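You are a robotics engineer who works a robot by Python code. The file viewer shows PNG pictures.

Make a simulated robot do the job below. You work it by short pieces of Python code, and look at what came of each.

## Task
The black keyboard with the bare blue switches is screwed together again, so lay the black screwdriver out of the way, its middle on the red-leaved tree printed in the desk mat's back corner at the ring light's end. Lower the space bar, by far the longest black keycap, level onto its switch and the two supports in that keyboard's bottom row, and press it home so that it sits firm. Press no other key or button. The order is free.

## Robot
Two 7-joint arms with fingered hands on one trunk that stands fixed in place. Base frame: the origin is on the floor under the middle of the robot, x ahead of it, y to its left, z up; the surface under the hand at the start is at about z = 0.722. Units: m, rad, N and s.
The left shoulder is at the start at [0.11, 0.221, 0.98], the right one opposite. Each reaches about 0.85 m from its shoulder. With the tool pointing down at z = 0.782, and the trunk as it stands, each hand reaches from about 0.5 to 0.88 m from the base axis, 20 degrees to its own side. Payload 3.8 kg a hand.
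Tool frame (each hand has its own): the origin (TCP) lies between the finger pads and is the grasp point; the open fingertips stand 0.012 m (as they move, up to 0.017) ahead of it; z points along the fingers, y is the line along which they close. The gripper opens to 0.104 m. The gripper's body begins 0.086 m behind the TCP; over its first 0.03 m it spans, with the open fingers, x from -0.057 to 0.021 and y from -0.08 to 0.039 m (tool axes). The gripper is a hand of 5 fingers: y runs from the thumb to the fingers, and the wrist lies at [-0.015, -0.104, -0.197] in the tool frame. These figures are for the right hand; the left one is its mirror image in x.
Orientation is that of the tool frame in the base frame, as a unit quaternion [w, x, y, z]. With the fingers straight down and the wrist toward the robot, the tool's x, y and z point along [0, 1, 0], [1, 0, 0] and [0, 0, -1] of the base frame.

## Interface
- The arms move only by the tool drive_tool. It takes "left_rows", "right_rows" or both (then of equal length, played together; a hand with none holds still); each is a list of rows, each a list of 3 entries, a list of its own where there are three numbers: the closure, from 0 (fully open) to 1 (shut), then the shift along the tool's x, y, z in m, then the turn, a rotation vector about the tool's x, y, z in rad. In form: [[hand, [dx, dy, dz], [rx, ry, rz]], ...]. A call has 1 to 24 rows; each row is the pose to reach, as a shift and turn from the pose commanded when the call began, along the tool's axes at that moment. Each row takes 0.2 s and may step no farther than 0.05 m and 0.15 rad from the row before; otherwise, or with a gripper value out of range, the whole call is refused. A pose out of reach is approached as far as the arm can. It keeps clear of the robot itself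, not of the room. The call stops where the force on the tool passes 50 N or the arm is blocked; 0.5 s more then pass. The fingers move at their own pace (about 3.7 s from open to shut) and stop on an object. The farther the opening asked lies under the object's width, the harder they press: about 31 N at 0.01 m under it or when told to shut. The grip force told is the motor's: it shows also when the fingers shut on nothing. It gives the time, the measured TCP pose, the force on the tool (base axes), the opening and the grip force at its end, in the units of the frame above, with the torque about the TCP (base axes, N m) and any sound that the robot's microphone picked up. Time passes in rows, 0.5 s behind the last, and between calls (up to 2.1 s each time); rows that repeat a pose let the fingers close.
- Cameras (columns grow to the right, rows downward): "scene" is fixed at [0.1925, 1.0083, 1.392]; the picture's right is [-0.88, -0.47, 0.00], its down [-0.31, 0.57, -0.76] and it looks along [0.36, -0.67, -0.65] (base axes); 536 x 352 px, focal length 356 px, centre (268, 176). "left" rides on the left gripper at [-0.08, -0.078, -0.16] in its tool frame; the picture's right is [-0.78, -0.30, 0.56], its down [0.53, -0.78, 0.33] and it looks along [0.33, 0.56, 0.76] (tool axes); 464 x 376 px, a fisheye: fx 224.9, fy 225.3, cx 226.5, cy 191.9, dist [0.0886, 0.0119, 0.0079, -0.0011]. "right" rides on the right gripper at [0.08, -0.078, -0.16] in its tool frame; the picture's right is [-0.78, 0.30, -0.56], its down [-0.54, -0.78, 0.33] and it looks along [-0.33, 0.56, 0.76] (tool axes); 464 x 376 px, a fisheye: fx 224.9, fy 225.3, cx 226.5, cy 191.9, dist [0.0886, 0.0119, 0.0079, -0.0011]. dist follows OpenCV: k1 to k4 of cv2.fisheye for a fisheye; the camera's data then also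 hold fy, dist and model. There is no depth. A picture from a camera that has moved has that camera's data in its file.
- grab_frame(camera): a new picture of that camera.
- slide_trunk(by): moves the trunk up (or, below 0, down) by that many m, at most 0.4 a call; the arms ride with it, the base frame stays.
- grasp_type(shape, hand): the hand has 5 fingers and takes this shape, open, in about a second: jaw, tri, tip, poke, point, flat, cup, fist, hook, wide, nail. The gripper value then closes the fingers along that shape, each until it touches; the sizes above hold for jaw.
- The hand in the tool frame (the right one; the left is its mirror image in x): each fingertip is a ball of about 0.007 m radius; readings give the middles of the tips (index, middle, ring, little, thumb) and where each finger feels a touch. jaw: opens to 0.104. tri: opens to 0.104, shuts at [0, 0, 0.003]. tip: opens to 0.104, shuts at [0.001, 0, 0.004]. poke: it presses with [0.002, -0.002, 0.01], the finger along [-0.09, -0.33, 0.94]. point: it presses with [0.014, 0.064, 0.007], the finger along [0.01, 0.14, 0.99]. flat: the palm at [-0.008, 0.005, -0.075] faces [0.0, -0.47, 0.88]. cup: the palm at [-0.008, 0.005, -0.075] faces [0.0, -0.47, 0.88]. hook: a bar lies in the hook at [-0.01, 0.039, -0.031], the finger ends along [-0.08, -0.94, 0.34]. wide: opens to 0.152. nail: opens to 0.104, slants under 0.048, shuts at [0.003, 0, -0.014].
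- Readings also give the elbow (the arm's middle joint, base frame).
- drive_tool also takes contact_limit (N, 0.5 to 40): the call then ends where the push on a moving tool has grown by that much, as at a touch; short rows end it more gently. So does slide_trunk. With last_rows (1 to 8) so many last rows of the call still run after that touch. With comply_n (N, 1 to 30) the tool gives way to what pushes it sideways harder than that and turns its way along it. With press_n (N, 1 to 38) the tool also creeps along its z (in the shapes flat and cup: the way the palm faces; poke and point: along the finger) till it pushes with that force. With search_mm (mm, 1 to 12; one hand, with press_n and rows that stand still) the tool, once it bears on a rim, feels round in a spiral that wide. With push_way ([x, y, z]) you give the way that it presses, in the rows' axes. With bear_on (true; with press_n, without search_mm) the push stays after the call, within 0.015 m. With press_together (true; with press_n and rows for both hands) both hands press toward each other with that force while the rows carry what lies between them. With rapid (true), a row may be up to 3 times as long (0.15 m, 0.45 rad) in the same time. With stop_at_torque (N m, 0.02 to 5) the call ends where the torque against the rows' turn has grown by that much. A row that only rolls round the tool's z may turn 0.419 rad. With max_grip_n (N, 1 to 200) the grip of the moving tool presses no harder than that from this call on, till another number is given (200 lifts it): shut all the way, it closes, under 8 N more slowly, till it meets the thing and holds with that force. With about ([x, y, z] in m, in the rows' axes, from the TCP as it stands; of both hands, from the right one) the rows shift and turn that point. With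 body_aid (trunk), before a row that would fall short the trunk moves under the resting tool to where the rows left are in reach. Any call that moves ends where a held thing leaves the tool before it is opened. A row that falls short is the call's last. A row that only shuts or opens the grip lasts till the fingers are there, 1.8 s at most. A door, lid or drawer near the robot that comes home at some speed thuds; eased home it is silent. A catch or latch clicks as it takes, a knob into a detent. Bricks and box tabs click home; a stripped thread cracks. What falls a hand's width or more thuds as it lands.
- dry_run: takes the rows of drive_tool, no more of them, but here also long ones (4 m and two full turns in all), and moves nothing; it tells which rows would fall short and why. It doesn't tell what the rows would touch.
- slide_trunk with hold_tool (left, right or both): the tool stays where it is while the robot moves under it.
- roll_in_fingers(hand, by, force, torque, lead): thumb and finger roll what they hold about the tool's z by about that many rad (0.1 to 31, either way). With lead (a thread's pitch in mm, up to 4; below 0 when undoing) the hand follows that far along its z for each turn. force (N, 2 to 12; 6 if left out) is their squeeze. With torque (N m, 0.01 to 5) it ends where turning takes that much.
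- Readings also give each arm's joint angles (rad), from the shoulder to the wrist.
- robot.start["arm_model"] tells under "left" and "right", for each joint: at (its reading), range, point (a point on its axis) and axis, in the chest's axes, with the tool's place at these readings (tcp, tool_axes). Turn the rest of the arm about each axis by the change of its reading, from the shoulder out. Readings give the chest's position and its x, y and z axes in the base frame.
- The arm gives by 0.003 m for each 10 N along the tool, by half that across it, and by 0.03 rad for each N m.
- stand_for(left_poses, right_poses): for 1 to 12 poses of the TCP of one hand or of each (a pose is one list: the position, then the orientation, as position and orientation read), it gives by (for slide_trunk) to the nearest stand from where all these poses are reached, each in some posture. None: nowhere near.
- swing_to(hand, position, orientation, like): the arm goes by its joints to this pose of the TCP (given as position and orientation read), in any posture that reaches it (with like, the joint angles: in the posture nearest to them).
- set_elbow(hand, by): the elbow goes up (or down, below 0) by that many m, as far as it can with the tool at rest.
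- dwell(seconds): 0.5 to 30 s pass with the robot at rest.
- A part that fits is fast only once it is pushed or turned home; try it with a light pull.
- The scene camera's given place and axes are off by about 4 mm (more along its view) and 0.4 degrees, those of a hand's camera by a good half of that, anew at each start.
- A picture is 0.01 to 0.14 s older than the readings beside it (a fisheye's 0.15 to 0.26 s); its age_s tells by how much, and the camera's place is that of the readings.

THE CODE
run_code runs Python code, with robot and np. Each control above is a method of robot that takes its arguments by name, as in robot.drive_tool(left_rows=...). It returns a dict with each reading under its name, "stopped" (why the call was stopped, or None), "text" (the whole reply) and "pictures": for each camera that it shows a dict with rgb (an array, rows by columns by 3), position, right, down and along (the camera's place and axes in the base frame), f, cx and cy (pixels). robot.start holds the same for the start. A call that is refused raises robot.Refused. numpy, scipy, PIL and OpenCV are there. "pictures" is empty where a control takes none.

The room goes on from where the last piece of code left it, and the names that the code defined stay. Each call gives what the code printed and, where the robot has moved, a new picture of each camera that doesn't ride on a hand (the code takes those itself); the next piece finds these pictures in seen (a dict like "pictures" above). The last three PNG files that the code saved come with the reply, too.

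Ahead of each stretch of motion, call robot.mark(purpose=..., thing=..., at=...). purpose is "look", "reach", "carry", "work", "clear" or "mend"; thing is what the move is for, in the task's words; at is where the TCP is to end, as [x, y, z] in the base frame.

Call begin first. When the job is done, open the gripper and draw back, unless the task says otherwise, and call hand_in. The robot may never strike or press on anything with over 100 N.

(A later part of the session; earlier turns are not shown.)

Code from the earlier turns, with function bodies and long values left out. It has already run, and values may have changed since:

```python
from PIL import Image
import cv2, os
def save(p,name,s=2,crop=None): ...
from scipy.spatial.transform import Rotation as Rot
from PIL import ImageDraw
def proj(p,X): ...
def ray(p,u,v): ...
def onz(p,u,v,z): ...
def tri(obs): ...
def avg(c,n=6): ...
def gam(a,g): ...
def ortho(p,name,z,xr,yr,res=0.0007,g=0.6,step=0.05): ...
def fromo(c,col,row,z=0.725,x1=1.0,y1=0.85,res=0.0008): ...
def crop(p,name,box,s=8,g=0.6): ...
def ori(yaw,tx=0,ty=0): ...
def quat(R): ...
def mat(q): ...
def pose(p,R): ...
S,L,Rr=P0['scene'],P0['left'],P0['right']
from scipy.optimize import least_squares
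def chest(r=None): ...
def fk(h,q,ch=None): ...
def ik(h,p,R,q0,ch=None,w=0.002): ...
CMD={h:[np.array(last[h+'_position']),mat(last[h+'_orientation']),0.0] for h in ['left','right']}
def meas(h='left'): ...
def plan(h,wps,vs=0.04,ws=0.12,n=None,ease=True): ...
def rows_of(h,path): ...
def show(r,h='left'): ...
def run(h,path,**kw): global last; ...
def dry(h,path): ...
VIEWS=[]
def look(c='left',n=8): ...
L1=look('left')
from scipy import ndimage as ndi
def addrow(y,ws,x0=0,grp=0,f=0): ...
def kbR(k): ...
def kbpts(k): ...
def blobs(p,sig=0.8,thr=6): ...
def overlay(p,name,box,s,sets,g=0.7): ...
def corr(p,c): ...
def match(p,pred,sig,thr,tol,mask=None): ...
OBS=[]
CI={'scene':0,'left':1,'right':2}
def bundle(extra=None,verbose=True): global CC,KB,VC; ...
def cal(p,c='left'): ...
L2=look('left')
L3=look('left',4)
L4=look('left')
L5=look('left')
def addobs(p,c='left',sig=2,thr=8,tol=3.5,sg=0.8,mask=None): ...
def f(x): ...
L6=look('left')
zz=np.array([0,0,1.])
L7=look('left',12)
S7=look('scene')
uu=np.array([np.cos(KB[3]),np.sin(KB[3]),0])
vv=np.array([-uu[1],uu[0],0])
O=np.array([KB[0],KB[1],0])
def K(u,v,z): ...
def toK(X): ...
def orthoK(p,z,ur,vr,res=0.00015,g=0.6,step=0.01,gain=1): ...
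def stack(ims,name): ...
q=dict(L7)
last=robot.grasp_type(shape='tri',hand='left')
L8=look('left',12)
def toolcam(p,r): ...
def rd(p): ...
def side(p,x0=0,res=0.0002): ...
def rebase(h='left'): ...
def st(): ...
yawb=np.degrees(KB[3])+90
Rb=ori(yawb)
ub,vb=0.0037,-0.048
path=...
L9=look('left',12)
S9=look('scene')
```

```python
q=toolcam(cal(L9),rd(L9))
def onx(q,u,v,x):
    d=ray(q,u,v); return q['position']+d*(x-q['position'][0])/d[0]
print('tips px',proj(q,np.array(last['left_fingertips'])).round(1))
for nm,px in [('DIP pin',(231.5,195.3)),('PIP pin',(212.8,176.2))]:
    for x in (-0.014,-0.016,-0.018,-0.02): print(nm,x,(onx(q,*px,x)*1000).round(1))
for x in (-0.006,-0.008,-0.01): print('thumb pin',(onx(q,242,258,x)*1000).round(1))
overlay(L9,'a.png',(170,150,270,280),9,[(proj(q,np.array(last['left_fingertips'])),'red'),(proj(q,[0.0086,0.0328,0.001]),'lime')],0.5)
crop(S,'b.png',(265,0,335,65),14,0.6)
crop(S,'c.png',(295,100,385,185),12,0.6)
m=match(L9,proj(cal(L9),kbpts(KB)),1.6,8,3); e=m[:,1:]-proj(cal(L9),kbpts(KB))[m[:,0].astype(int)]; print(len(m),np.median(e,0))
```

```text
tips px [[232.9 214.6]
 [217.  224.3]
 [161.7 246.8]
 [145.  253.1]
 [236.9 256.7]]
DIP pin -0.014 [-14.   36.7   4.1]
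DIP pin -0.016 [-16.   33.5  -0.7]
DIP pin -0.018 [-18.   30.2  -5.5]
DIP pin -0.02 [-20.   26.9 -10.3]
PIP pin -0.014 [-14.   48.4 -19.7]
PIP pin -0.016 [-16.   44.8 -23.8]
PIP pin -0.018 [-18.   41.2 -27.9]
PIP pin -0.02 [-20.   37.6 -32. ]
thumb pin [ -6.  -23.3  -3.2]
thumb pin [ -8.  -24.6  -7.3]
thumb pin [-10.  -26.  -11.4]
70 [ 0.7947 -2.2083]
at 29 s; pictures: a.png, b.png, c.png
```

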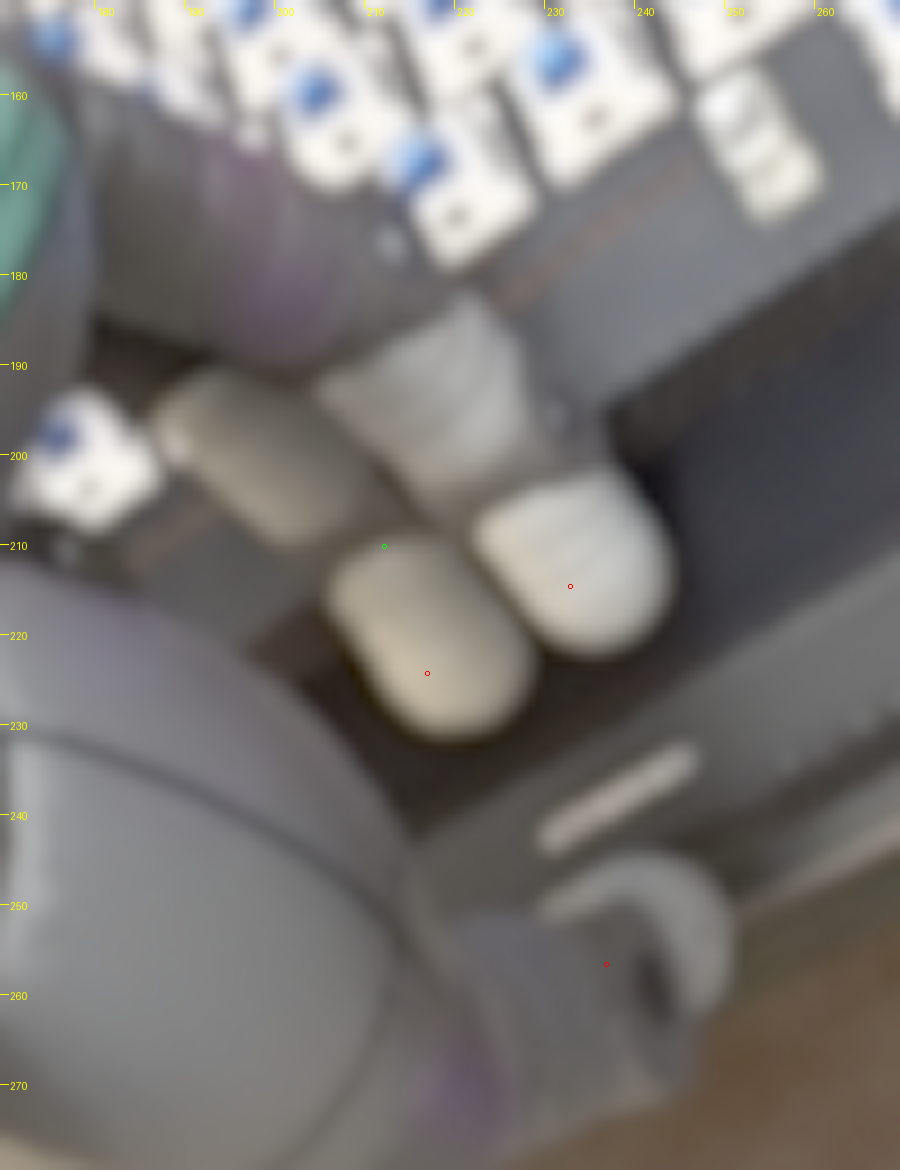

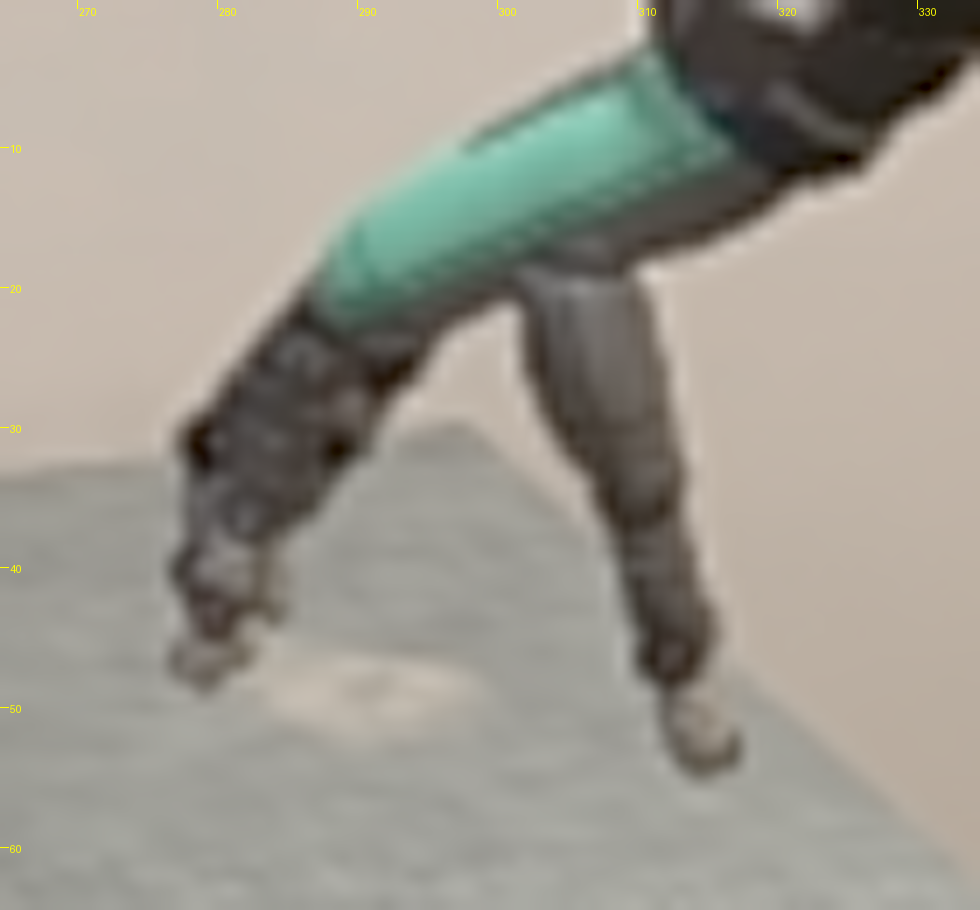

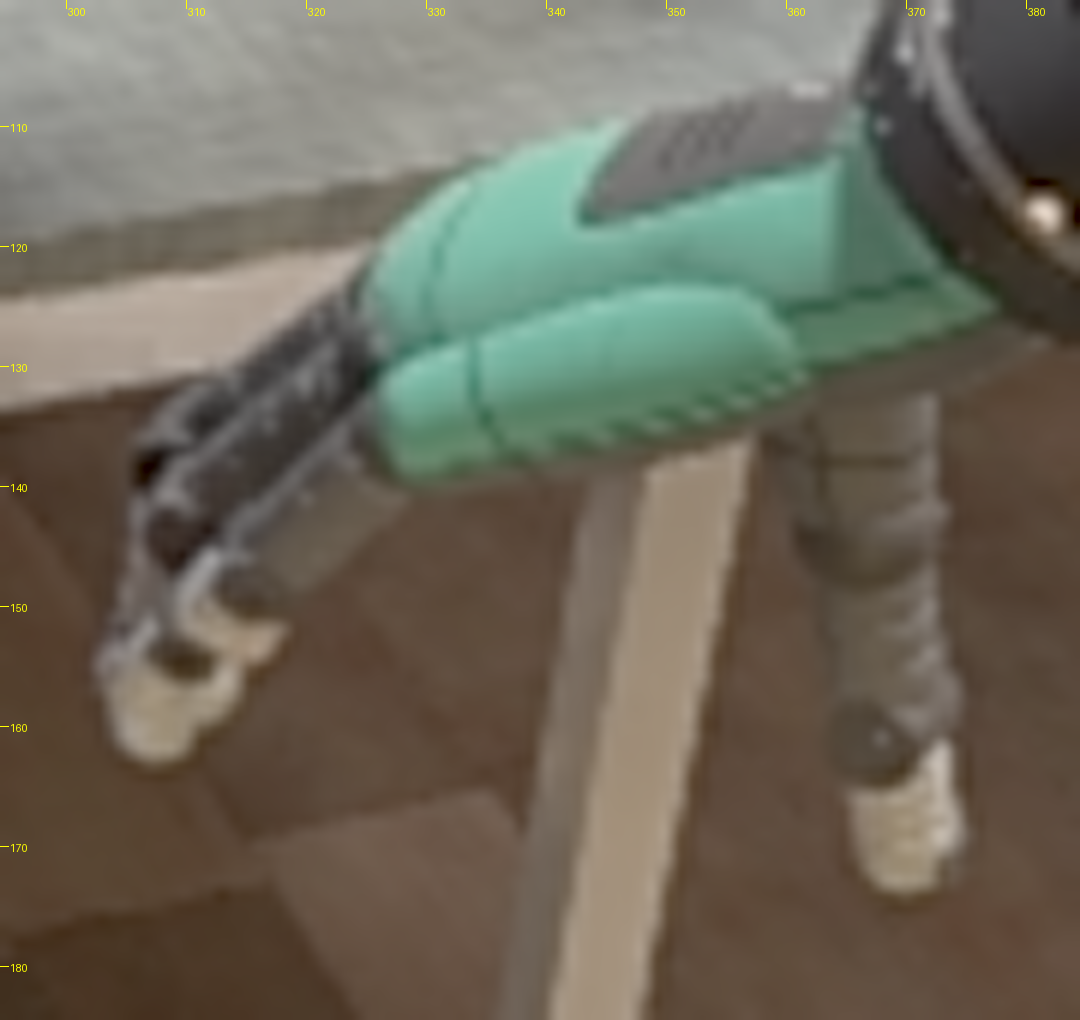

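```python
def locate(p,sig=1.6,thr=8,sp=0.0012,sr=0.004,mask=None,verbose=True):
    # true tool pose from the switch grid
    r=rd(p); q=toolcam(corr(p,CC[1]),r); t=np.array(r['left_position']); R=mat(r['left_orientation'])
    def cam(x):
        R2=R@cv2.Rodrigues(np.array(x[3:]))[0]; c=dict(q); c['position']=t+x[:3]+R2@q['position']
        for k in ('right','down','along'): c[k]=R2@q[k]
        c['tcp']=t+x[:3]; c['R']=R2; return c
    X=kbpts(KB); x=np.zeros(6)
    for tol in (4.5,1.5):
        m=match(p,proj(cam(x),X),sig,thr,tol,mask); i=m[:,0].astype(int)
        s=least_squares(lambda x:np.r_[((proj(cam(x),X[i])-m[:,1:])/0.5).ravel(),x[:3]/sp,x[3:]/sr],x,loss='soft_l1',x_scale=0.001); x=s.x
    c=cam(x)
    if verbose: print(len(m),'res',np.median(np.abs(s.fun[:-6])*.5).round(2),'read',toK(t).round(1),'seen',toK(c['tcp']).round(1),'rot',np.degrees(Rot.from_matrix(Rb.T@c['R']).as_rotvec()).round(2))
    return c
C7=locate(L7,1.3,6); C8=locate(L8,1.3,6); C9=locate(L9)
def centroid(p,u,v,rad=12):
    a=p['rgb'].mean(2); v0,u0=int(v),int(u); w=a[v0-rad:v0+rad+1,u0-rad:u0+rad+1]
    pk=w[rad-2:rad+3,rad-2:rad+3].max(); bg=np.percentile(w,40); th=bg+0.4*(pk-bg)
    lab,_=ndi.label(w>th); m=lab==lab[rad,rad]; c=ndi.center_of_mass(np.minimum(w-th,0.25*(pk-bg))*m); return u0-rad+c[1],v0-rad+c[0]
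c7=centroid(L7,262.3,244); c9=centroid(L9,238,238); print(c7,c9)
for z in (0.757,0.758,0.759): print(toK(onz(C7,*c7,z)),toK(onz(C9,*c9,z)),toK(onz(cal(L9),*c9,z)))
for p in (S,S7,S9):
    m=match(p,proj(cal(S),kbpts(KB)),0.8,3,1.2); print('scene',len(m),np.median(m[:,1:]-proj(cal(S),kbpts(KB))[m[:,0].astype(int)],0))
for p in (L,L1,L7,L8,L9): 
    q=toolcam(p,rd(p)); print(q['position'],q['along'])
stack([orthoK(p,z,(-0.03,0.10),(-0.075,-0.01),0.0001,g=0.8,gain=2) for p,z in ((C9,0.750),(C8,0.750))],'a.png')
```

```text
79 res 0.12 read [  2.  -47.6 817.4] seen [  2.  -47.5 817.4] rot [-0.02  0.03 -0.05]
81 res 0.13 read [  1.8 -47.5 817.4] seen [  2.  -48.1 817.3] rot [ 0.14 -0.04 -0.03]
70 res 0.14 read [  5.1 -47.  771.5] seen [  3.  -48.3 771. ] rot [-0.19 -0.2   0.03]
(np.float64(262.3720228052238), np.float64(243.94052913357274)) (np.float64(238.19653863449992), np.float64(238.11710452011516))
[  4.3899 -47.7881 757.    ] [  3.7789 -47.6501 757.    ] [  5.6662 -46.1009 757.    ]
[  4.7474 -48.1299 758.    ] [  4.2457 -48.087  758.    ] [  6.135  -46.5404 758.    ]
[  5.1049 -48.4717 759.    ] [  4.7126 -48.524  759.    ] [  6.6039 -46.9798 759.    ]
scene 93 [-0.0128  0.0398]
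scene 93 [-0.0109  0.0608]
scene 95 [-0.0009  0.0488]
[-0.0797 -0.0755 -0.1596] [0.3337 0.5547 0.7622]
[-0.08   -0.0765 -0.1612] [0.3336 0.5547 0.7621]
[-0.0801 -0.0782 -0.1602] [0.3327 0.5554 0.7621]
[-0.0802 -0.0785 -0.16  ] [0.3332 0.5565 0.761 ]
[-0.0817 -0.0775 -0.1604] [0.3347 0.5556 0.7611]
at 29 s; pictures: a.png
```

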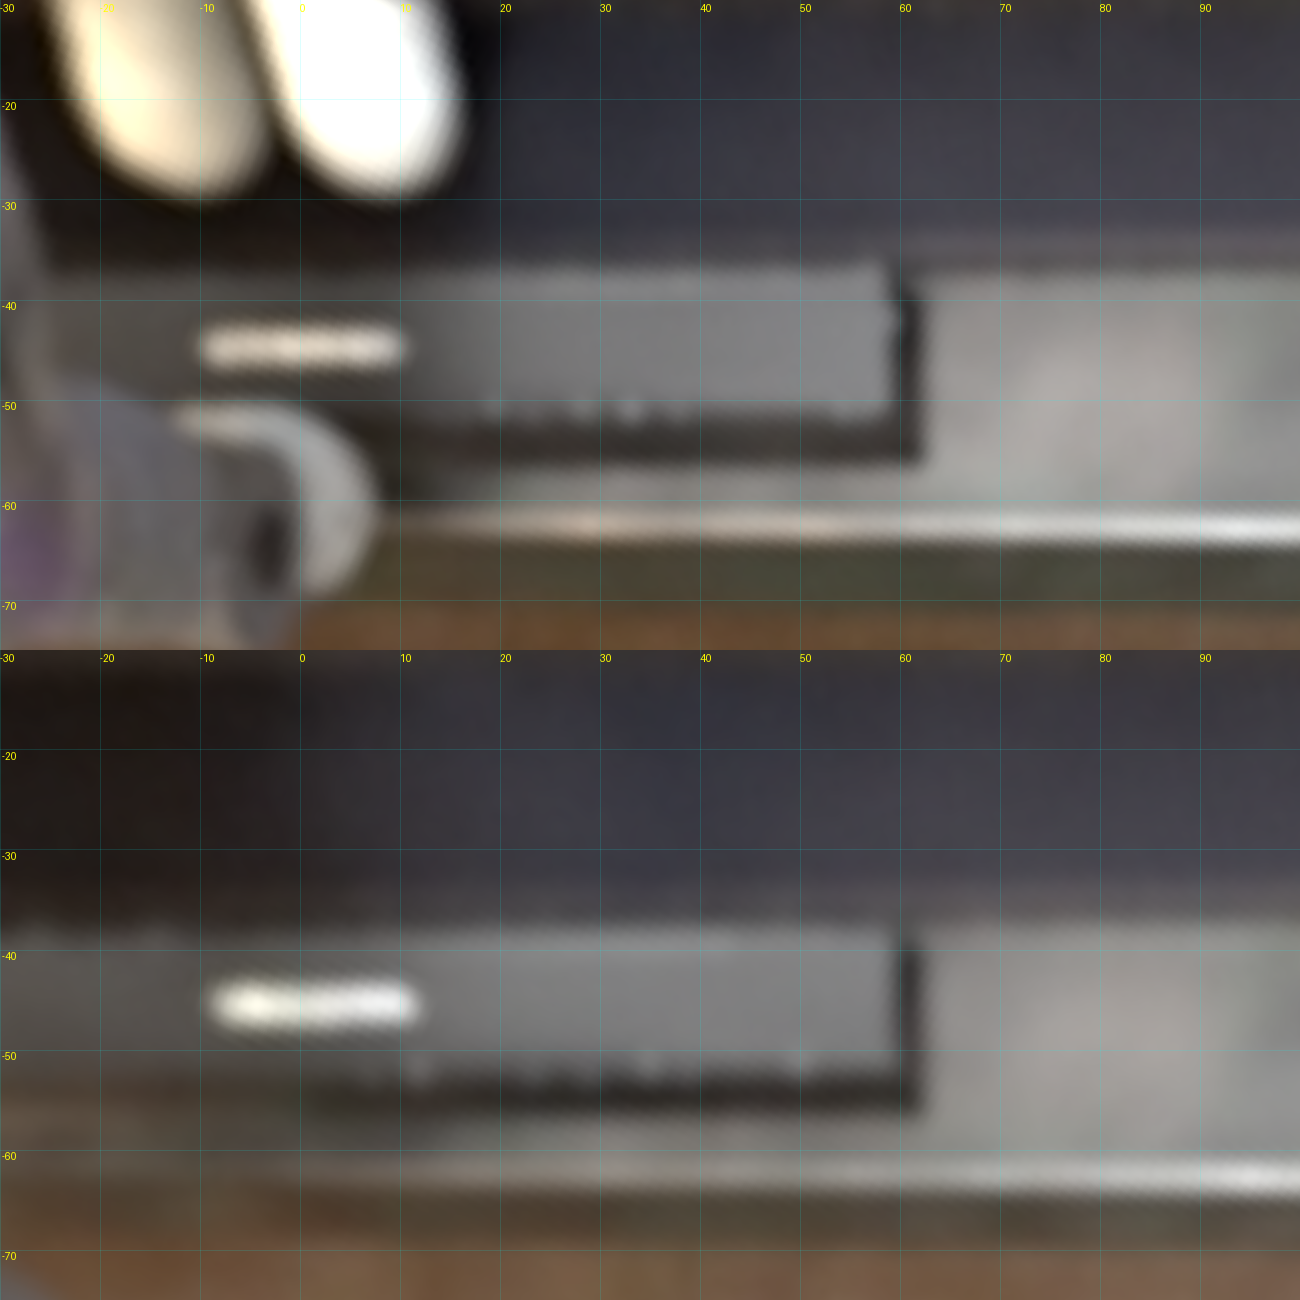

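```python
LV=[L,L1,L2,L3,L4,L5,L6,L7,L8,L9]
tc=[toolcam(p,rd(p)) for p in LV]
print(np.mean([q['position'] for q in tc],0),np.std([q['position'] for q in tc],0))
B0=np.mean([np.stack([q['right'],q['down'],q['along']],1) for q in tc],0); U_,_,V_=np.linalg.svd(B0); B0=U_@V_
c0=np.array([-0.08,-0.078,-0.16])
def fuse(p):
    if p.get('fused'): return
    r=rd(p); t=np.array(r['left_position']); R=mat(r['left_orientation'])
    B=np.stack([p['right'],p['down'],p['along']],1)+R@B0; U_,_,V_=np.linalg.svd(B); B=U_@V_
    p['position']=(p['position']+t+R@c0)/2; p['right'],p['down'],p['along']=B.T; p['fused']=True
for p in LV: fuse(p)
OBS.append(['left',L8,match(L8,proj(C8,kbpts(KB)),1.3,6,1.5),0.5]); OBS.append(['left',L9,match(L9,proj(C9,kbpts(KB)),1.6,8,1.5),0.5])
def bundle():
    global KB,CC,VC
    n=len(OBS)
    def f(x):
        k=x[:10]; cc=x[10:28].reshape(3,6); vc=x[28:].reshape(n,6); X=kbpts(k); res=[]
        for j,(c,p,m,sg) in enumerate(OBS):
            res.append(((proj(corr(p,cc[CI[c]]+vc[j]),X[m[:,0].astype(int)])-m[:,1:])/sg).ravel())
        res=np.concatenate(res); res=np.sign(res)*np.sqrt(2*(np.sqrt(1+res**2)-1))
        return np.concatenate([res,cc[0,:3]/.004,cc[0,3:]/.006,cc[1:,:3].ravel()/.002,cc[1:,3:].ravel()/.004,vc[:,:3].ravel()/.0007,vc[:,3:].ravel()/.0015,[(k[6]-.019)/.00001],k[4:6]/0.0005,k[7:9]/0.01])
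    s=least_squares(f,np.r_[KB,CC.ravel(),np.zeros(6*n)],x_scale=0.001)
    x=s.x; sd=np.sqrt(np.diag(np.linalg.inv(s.jac.T@s.jac)))
    KB=x[:10]; CC=x[10:28].reshape(3,6); VC=x[28:].reshape(n,6)
    print('kb',KB[:3],np.degrees(KB[3:6]),KB[6]*1000,KB[7:],'sd',sd[:3]); print(CC); print('sd left',sd[16:22]); print(VC)
bundle()
uu=np.array([np.cos(KB[3]),np.sin(KB[3]),0]); vv=np.array([-uu[1],uu[0],0]); O=np.array([KB[0],KB[1],0]); yawb=np.degrees(KB[3])+90; Rb=ori(yawb)
TC=corr(dict(L9,position=c0,right=B0[:,0],down=B0[:,1],along=B0[:,2]),CC[1])
def locate(p,sig=1.6,thr=8,sp=0.0015,sr=0.004,mask=None,verbose=True):
    r=rd(p); q=dict(TC,rgb=p['rgb']); t=np.array(r['left_position']); R=mat(r['left_orientation'])
    def cam(x):
        R2=R@cv2.Rodrigues(np.array(x[3:]))[0]; c=dict(q); c['position']=t+x[:3]+R2@q['position']
        for k in ('right','down','along'): c[k]=R2@q[k]
        c['tcp']=t+x[:3]; c['R']=R2; return c
    X=kbpts(KB); x=np.zeros(6)
    for tol in (4.5,1.5):
        m=match(p,proj(cam(x),X),sig,thr,tol,mask); i=m[:,0].astype(int)
        s=least_squares(lambda x:np.r_[((proj(cam(x),X[i])-m[:,1:])/0.5).ravel(),x[:3]/sp,x[3:]/sr],x,loss='soft_l1',x_scale=0.001); x=s.x
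    c=cam(x)
    if verbose: print(len(m),'res',np.median(np.abs(s.fun[:-6])*.5).round(2),'read',toK(t).round(1),'seen',toK(c['tcp']).round(1),'rot',np.degrees(Rot.from_matrix(Rb.T@c['R']).as_rotvec()).round(2))
    return c
C7=locate(L7,1.3,6); C8=locate(L8,1.3,6); C9=locate(L9); print('cmd',toK(CMD['left'][0]))
print('label',toK(tri([(cal(S),289.3,199),(cal(L),289.8,182.8),(C7,*c7),(C9,*c9)])[0]))
for z in (0.757,0.758,0.759): print(toK(onz(C7,*c7,z)),toK(onz(C9,*c9,z)),toK(onz(cal(L),289.8,182.8,z)))
stack([orthoK(p,z,(-0.07,0.08),(-0.07,-0.025),0.00012,g=0.8,gain=2.2) for p,z in ((C9,0.750),(cal(L),0.750),(cal(S),0.750))],'a.png')
overlay(L9,'b.png',(170,150,270,280),7,[(proj(TC,np.array(last['left_fingertips'])),'red')],0.5)
```

```text
[-0.0802 -0.0772 -0.1604] [0.001  0.0009 0.0006]
kb [0.4718 0.4478 0.7781] [-45.36     0.0149  -0.0093] 19.000077202430354 [-0.0025  0.0018  0.0189] sd [0.0007 0.0004 0.0015]
[[ 0.0008  0.0004 -0.0037 -0.0028  0.0058  0.0058]
 [-0.001  -0.0023  0.0022 -0.0047  0.0005 -0.0007]
 [-0.0001  0.     -0.001   0.0007 -0.0017 -0.0003]]
sd left [0.0011 0.0005 0.0012 0.0014 0.0013 0.0013]
[[ 0.      0.     -0.0001 -0.0002  0.0004  0.0004]
 [-0.0003 -0.0001 -0.0001  0.0007  0.0003  0.0005]
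 [ 0.0001  0.      0.0001  0.0002  0.0002 -0.    ]
 [-0.      0.     -0.0001  0.0001 -0.0002 -0.    ]
 [ 0.0005 -0.0001 -0.0001 -0.      0.0003 -0.0002]
 [-0.0003  0.0002  0.0005  0.0003 -0.0002  0.0002]
 [ 0.0002 -0.0005  0.0002  0.0003  0.0003  0.    ]
 [ 0.     -0.0006 -0.     -0.0005 -0.0009 -0.0009]
 [ 0.0003 -0.0002 -0.0003 -0.0006 -0.0001 -0.0002]
 [-0.0007  0.001   0.     -0.0011  0.0002  0.0006]]
79 res 0.11 read [  2.7 -48.  817.4] seen [  3.2 -47.7 817.9] rot [ 0.02  0.02 -0.05]
81 res 0.13 read [  2.5 -47.8 817.4] seen [  3.2 -48.2 817.8] rot [0.14 0.01 0.02]
70 res 0.12 read [  5.9 -47.3 771.5] seen [  5.3 -47.7 771.9] rot [-0.16 -0.09  0.05]
cmd [  4.4184 -48.3313 770.    ]
label [  3.7964 -47.8326 758.0437]
[  3.9151 -47.4642 757.    ] [  3.1656 -47.1934 757.    ] [  3.296  -47.7095 757.    ]
[  4.2739 -47.8033 758.    ] [  3.6329 -47.6276 758.    ] [  2.9847 -48.1665 758.    ]
[  4.6326 -48.1424 759.    ] [  4.1002 -48.0618 759.    ] [  2.6734 -48.6236 759.    ]
at 29 s; pictures: a.png, b.png
```

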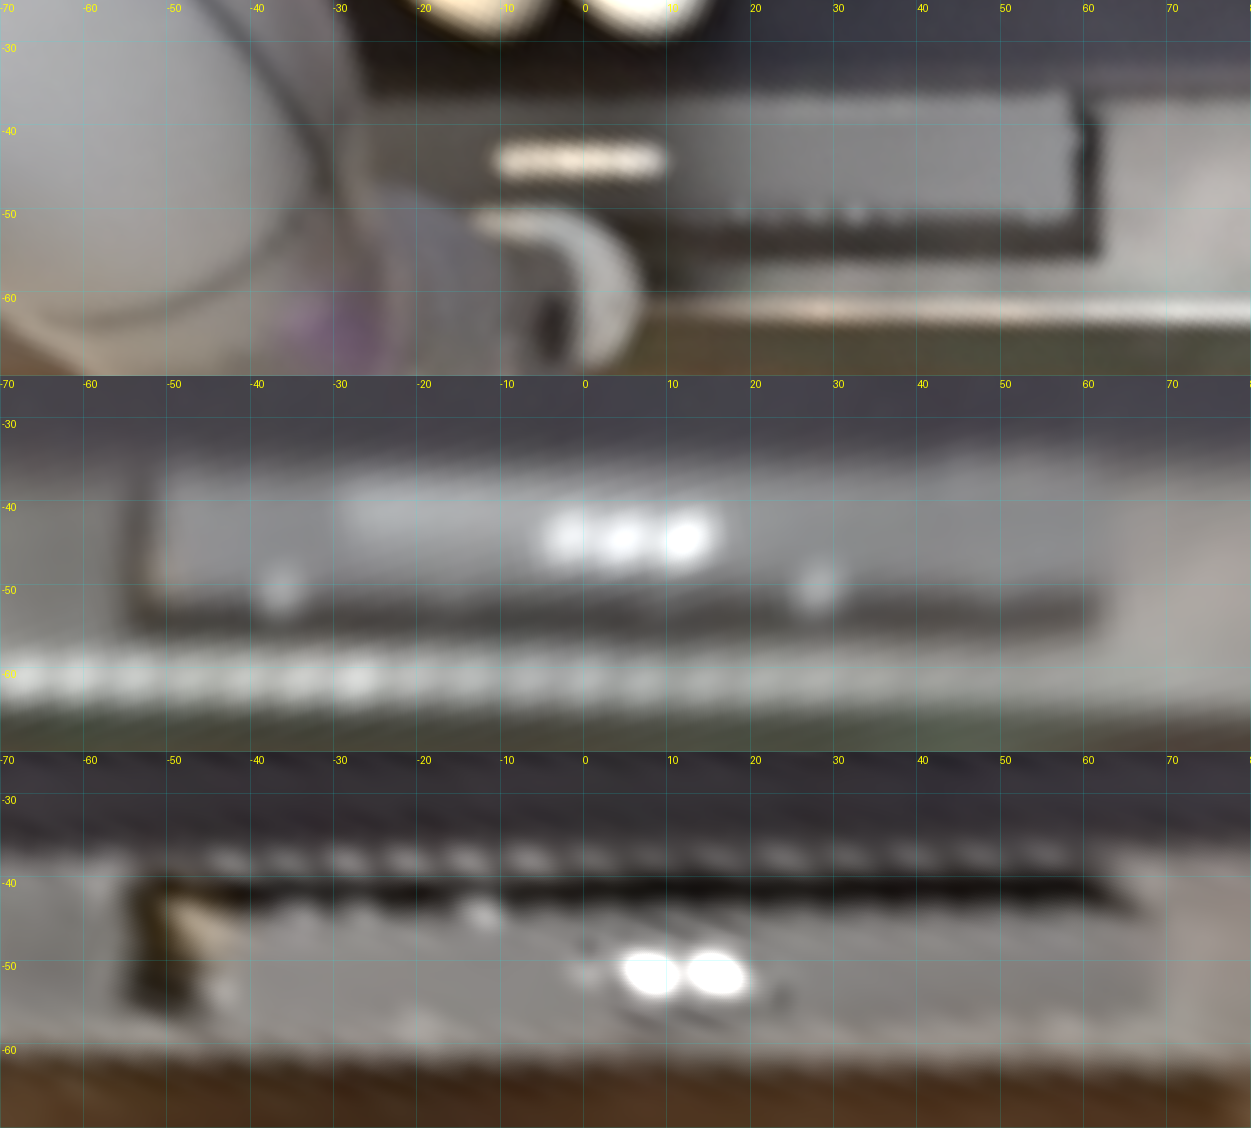

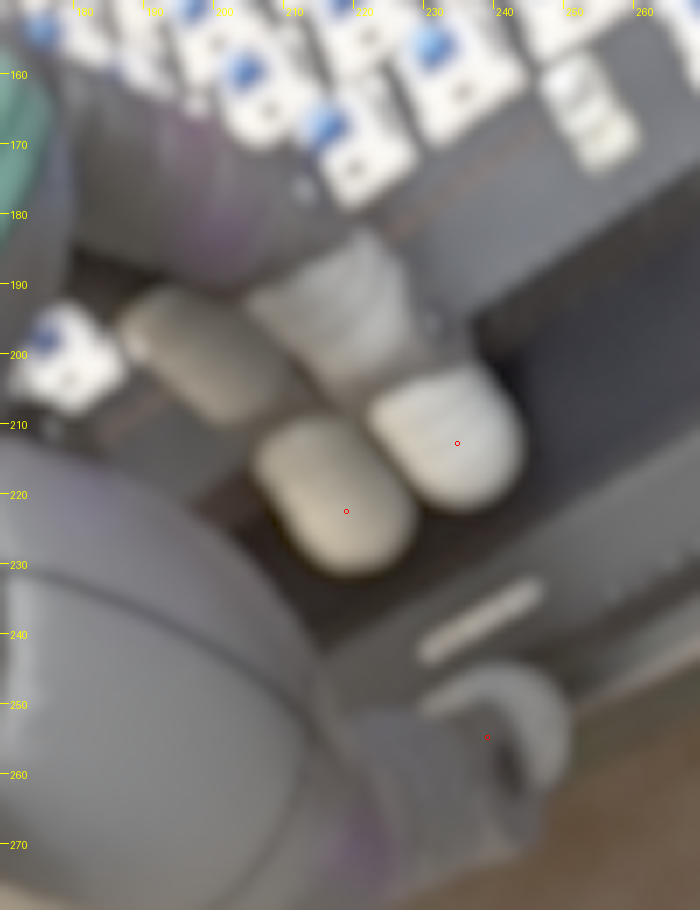

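```python
Rg=ori(yawb,-8)
ub,vb=0.0033,-0.0523
robot.mark(purpose='reach',thing='space bar',at=K(ub,vb,0.762).tolist())
r=run('left',[(K(0.004,-0.0505,0.770),ori(yawb,-4),0.78),(K(ub,vb,0.7685),Rg,0.78),(K(ub,vb-0.0005,0.766),Rg,0.78)]); st()
r=run('left',[(K(ub,vb-0.0007,z),Rg,0.78) for z in np.arange(0.765,0.7604,-0.00075)],contact_limit=2.0); st()
L10=look('left',10); C10=locate(L10); crop(L10,'a.png',(160,120,340,290),7,0.55)
```

```text
time: 30.0
left_position: [0.4389, 0.4074, 0.7659]
left_orientation: [0.026, 0.384, 0.92, 0.067]
left_contact_force: [-0.3, -0.6, 1.5]
left_torque: [0.02, 0.01, 0.0]
left_gripper_width: 0.0229
left_grip_force: 0.1
left_shape: tri
left_fingertips: [[-0.0084, 0.0186, 0.0041], [0.0094, 0.0194, 0.0045], [0.0252, -0.0068, -0.0549], [0.0357, -0.0082, -0.062], [0.0011, -0.0182, 0.003]]
left_touch: [-, [0.0086, 0.0361, 0.0009], -, -, -]
left_joint angles: [-0.677, 1.257, 0.948, 2.51, 0.606, -1.529, 1.442]
left_elbow: [0.0619, 0.5074, 0.9302]
left joints allow a turn about the tool's z of: [0.0, -1.396]
chest position: [0.072, -0.0008, 0.9963]
TCP K [  5.7 -51.8 765.9] rot [-8.24  0.21 -0.05]
time: 32.0
left_position: [0.4374, 0.4068, 0.763]
left_orientation: [0.026, 0.384, 0.92, 0.066]
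left_contact_force: [-0.9, -1.8, 1.1]
left_torque: [0.05, -0.03, -0.01]
left_gripper_width: 0.0235
left_grip_force: 0.0
left_shape: tri
left_fingertips: [[-0.0084, 0.0186, 0.0041], [0.0087, 0.0178, 0.0037], [0.0252, -0.0068, -0.0549], [0.0357, -0.0082, -0.062], [0.0011, -0.0182, 0.003]]
left_touch: [-, [0.0096, 0.0401, -0.0024], -, -, -]
left_joint angles: [-0.682, 1.253, 0.937, 2.513, 0.593, -1.525, 1.449]
left_elbow: [0.0613, 0.5061, 0.929]
left joints allow a turn about the tool's z of: [0.0, -1.396]
chest position: [0.0719, -0.0008, 0.9962]
stopped in row 7 (left hand): the force on the tool changed by as much as was asked; the commanded pose now lies on the row's line, as far along as the tool got
TCP K [  5.  -53.3 763. ] rot [-8.14  0.17 -0.05]
71 res 0.18 read [  5.  -53.3 763. ] seen [  5.4 -53.2 762. ] rot [-7.97  0.01 -0.12]
at 32 s; pictures: scene, a.png
```

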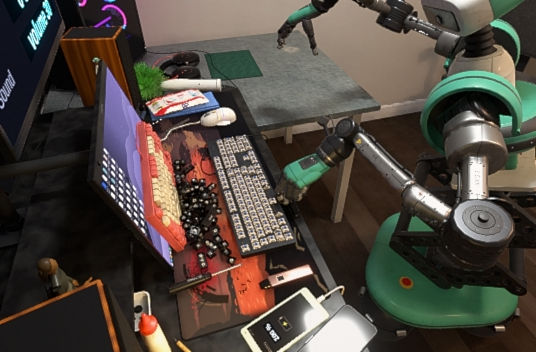

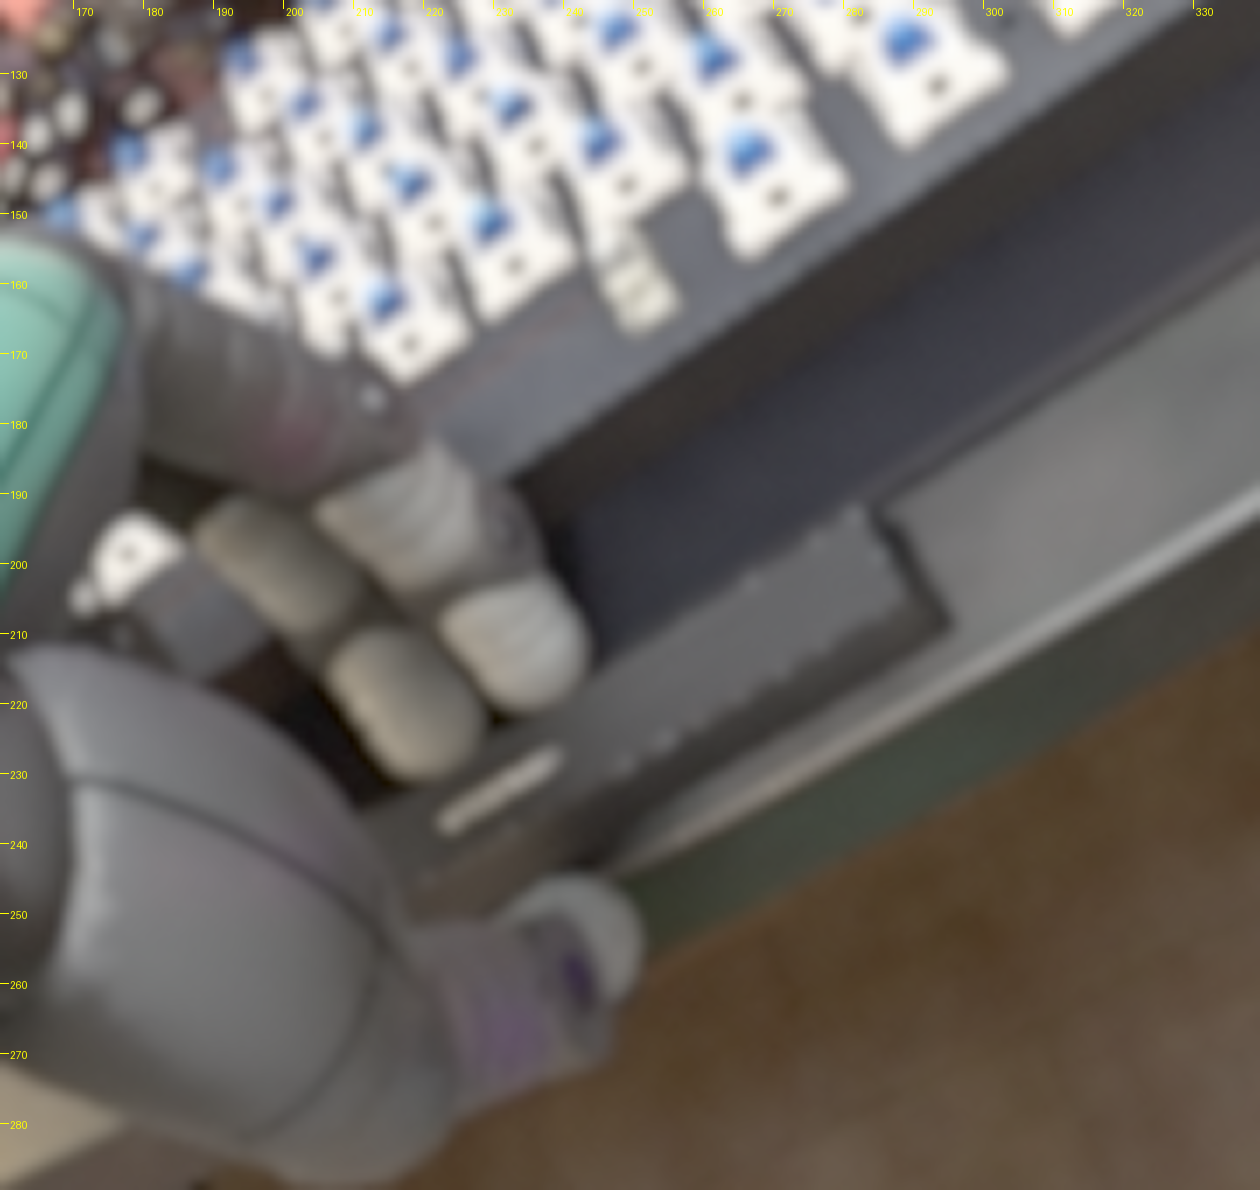

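```python
CMD['left']=[K(0.0052,-0.0531,0.7621),Rg,0.78]
Rg=ori(yawb,-7)
r=run('left',[(K(0.0038,-0.0531,0.7621),ori(yawb,-7.6),0.78),(K(0.0025,-0.0529,0.7619),ori(yawb,-7.2),0.82),(K(0.0025,-0.0522,0.7617),Rg,0.87),(K(0.0025,-0.0517,0.7617),Rg,0.92),(K(0.0025,-0.0517,0.7617),Rg,1.0)],max_grip_n=8); st()
L11=look('left',10); C11=locate(L11); crop(L11,'a.png',(160,120,340,290),7,0.55)
```

```text
time: 33.6
left_position: [0.4363, 0.4102, 0.7623]
left_orientation: [0.026, 0.384, 0.921, 0.058]
left_contact_force: [0.6, 0.2, 1.5]
left_torque: [0.04, -0.02, 0.0]
left_gripper_width: 0.0177
left_grip_force: 8.0
left_shape: tri
left_fingertips: [[-0.0071, 0.0152, 0.003], [0.0089, 0.0128, 0.0034], [0.0255, -0.0065, -0.0647], [0.0368, -0.0058, -0.0697], [-0.0002, -0.0113, 0.0014]]
left_touch: [[-0.0103, 0.0103, 0.0053], [0.0085, 0.0087, 0.0036], -, -, [0.0003, -0.0049, 0.0026]]
left_joint angles: [-0.677, 1.232, 0.948, 2.506, 0.614, -1.517, 1.421]
left_elbow: [0.0533, 0.5067, 0.928]
left joints allow a turn about the tool's z of: [4.363, -1.396]
chest position: [0.0719, -0.0006, 0.9963]
TCP K [  1.9 -51.7 762.3] rot [-7.29 -0.19 -0.09]
71 res 0.2 read [  1.9 -51.7 762.3] seen [  1.5 -52.3 762.4] rot [-7.1  -0.16 -0.07]
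at 34 s; pictures: scene, a.png
```

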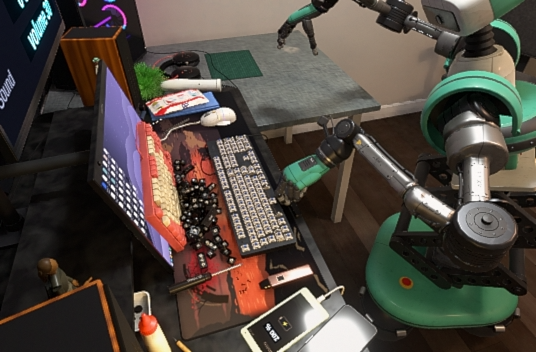

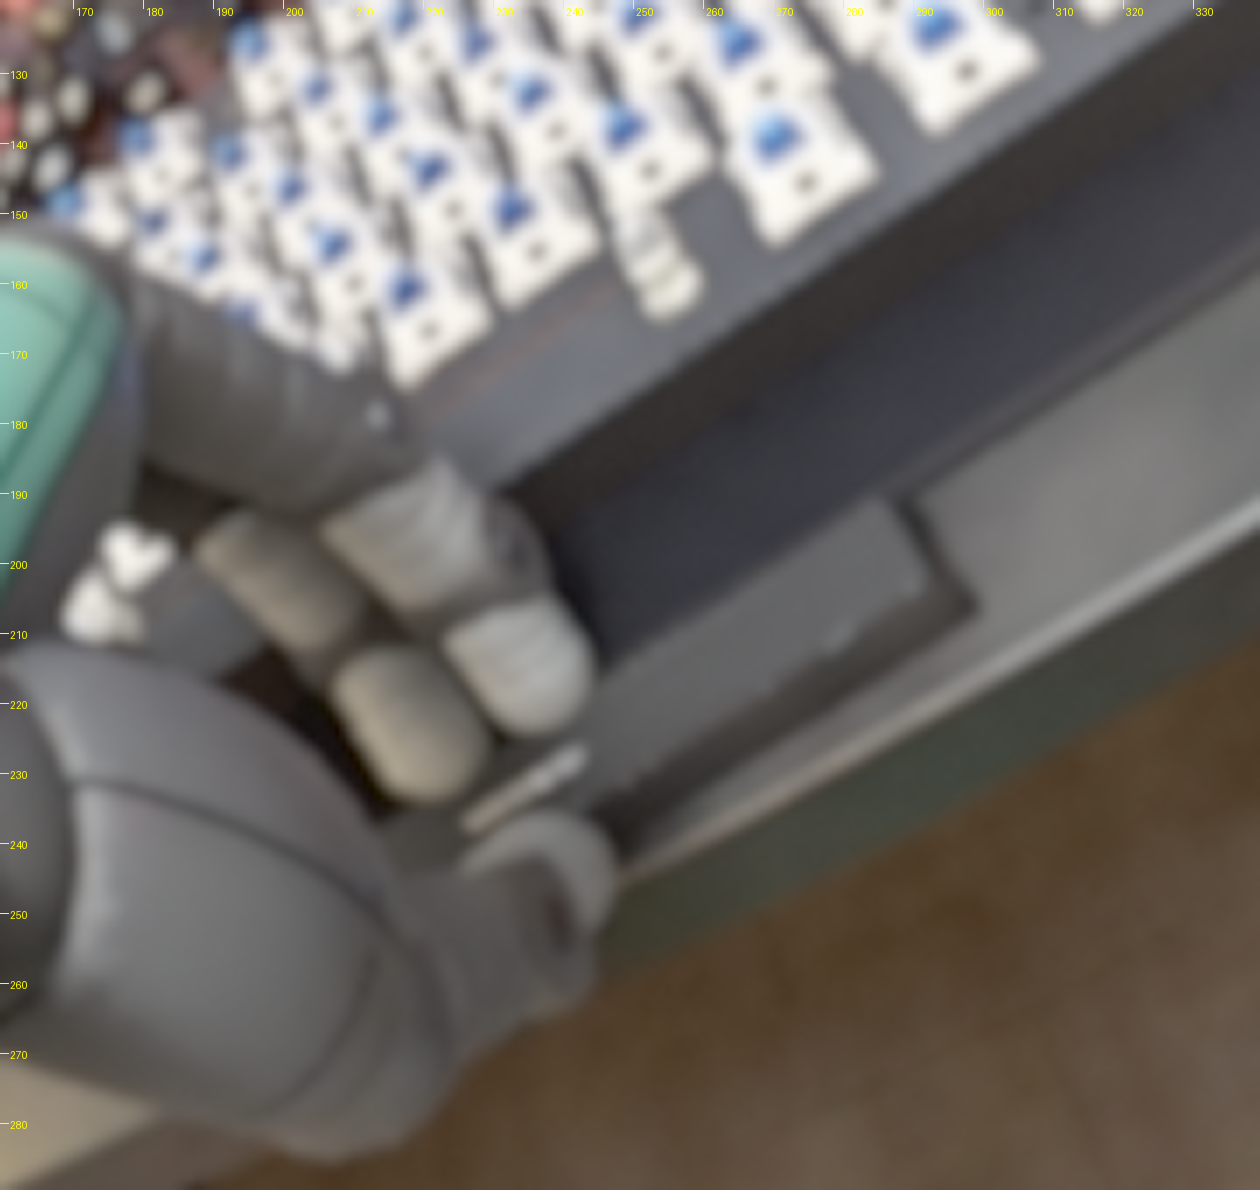

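```python
robot.mark(purpose='carry',thing='space bar',at=K(-0.002,-0.003,0.79).tolist())
r=run('left',[(K(0.0025,v,z),Rg,1) for v,z in ((-0.0517,0.7635),(-0.0515,0.768),(-0.0505,0.774))]); st()
L12=look('left',6); crop(L12,'a.png',(160,120,340,290),6,0.55)
if r['left_gripper_width']>0.011 and not r['stopped']:
    path=plan('left',[(K(0.002,-0.046,0.795),Rg,1),(K(0.0,-0.025,0.806),Rg,1),(K(-0.001,-0.003,0.8015),Rg,1)],vs=0.01)
    r=run('left',path); st()
    L13=look('left',12); S13=look('scene',12); C13=locate(L13); crop(L13,'b.png',(160,140,340,290),7,0.55); crop(S13,'c.png',(230,150,320,240),10,0.6)
```

```text
time: 34.7
left_position: [0.4371, 0.4117, 0.7743]
left_orientation: [0.025, 0.384, 0.921, 0.058]
left_contact_force: [0.2, 0.6, -0.2]
left_torque: [0.02, -0.01, -0.02]
left_gripper_width: 0.0128
left_grip_force: 8.1
left_shape: tri
left_fingertips: [[-0.008, 0.0111, 0.0032], [0.0082, 0.0127, 0.0038], [0.0258, -0.0056, -0.0655], [0.0358, -0.0056, -0.0704], [-0.0007, -0.0073, 0.0013]]
left_touch: [-, [0.0042, 0.01, 0.0108], -, -, [0.0001, -0.003, 0.0058]]
left_joint angles: [-0.653, 1.232, 0.972, 2.506, 0.651, -1.539, 1.395]
left_elbow: [0.0569, 0.5038, 0.9277]
left joints allow a turn about the tool's z of: [4.363, -1.396]
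chest position: [0.0719, -0.0005, 0.9963]
TCP K [  1.4 -50.  774.3] rot [-7.24 -0.08 -0.09]
time: 35.8
left_position: [0.4408, 0.4166, 0.7949]
left_orientation: [0.025, 0.384, 0.921, 0.058]
left_contact_force: [0.0, -0.1, -0.1]
left_torque: [0.01, 0.0, 0.02]
left_gripper_width: 0.0056
left_grip_force: 0.1
left_shape: tri
left_fingertips: [[-0.0084, 0.0101, 0.0034], [0.0088, 0.0078, 0.0029], [0.0248, -0.0063, -0.06], [0.036, -0.0079, -0.0663], [0.0001, -0.0082, 0.0022]]
left_joint angles: [-0.604, 1.243, 1.019, 2.491, 0.721, -1.581, 1.347]
left_elbow: [0.063, 0.5073, 0.9282]
left joints allow a turn about the tool's z of: [4.363, -1.396]
chest position: [0.0721, -0.0005, 0.9963]
stopped in row 4 (left hand): the held thing left the tool; the commanded pose is now the measured one
TCP K [  0.5 -44.  794.9] rot [-7.24 -0.08 -0.09]
75 res 0.14 read [  0.5 -44.  794.9] seen [  1.2 -47.2 790.5] rot [-7.13 -0.13 -0.12]
at 36 s; pictures: scene, a.png, b.png, c.png
```

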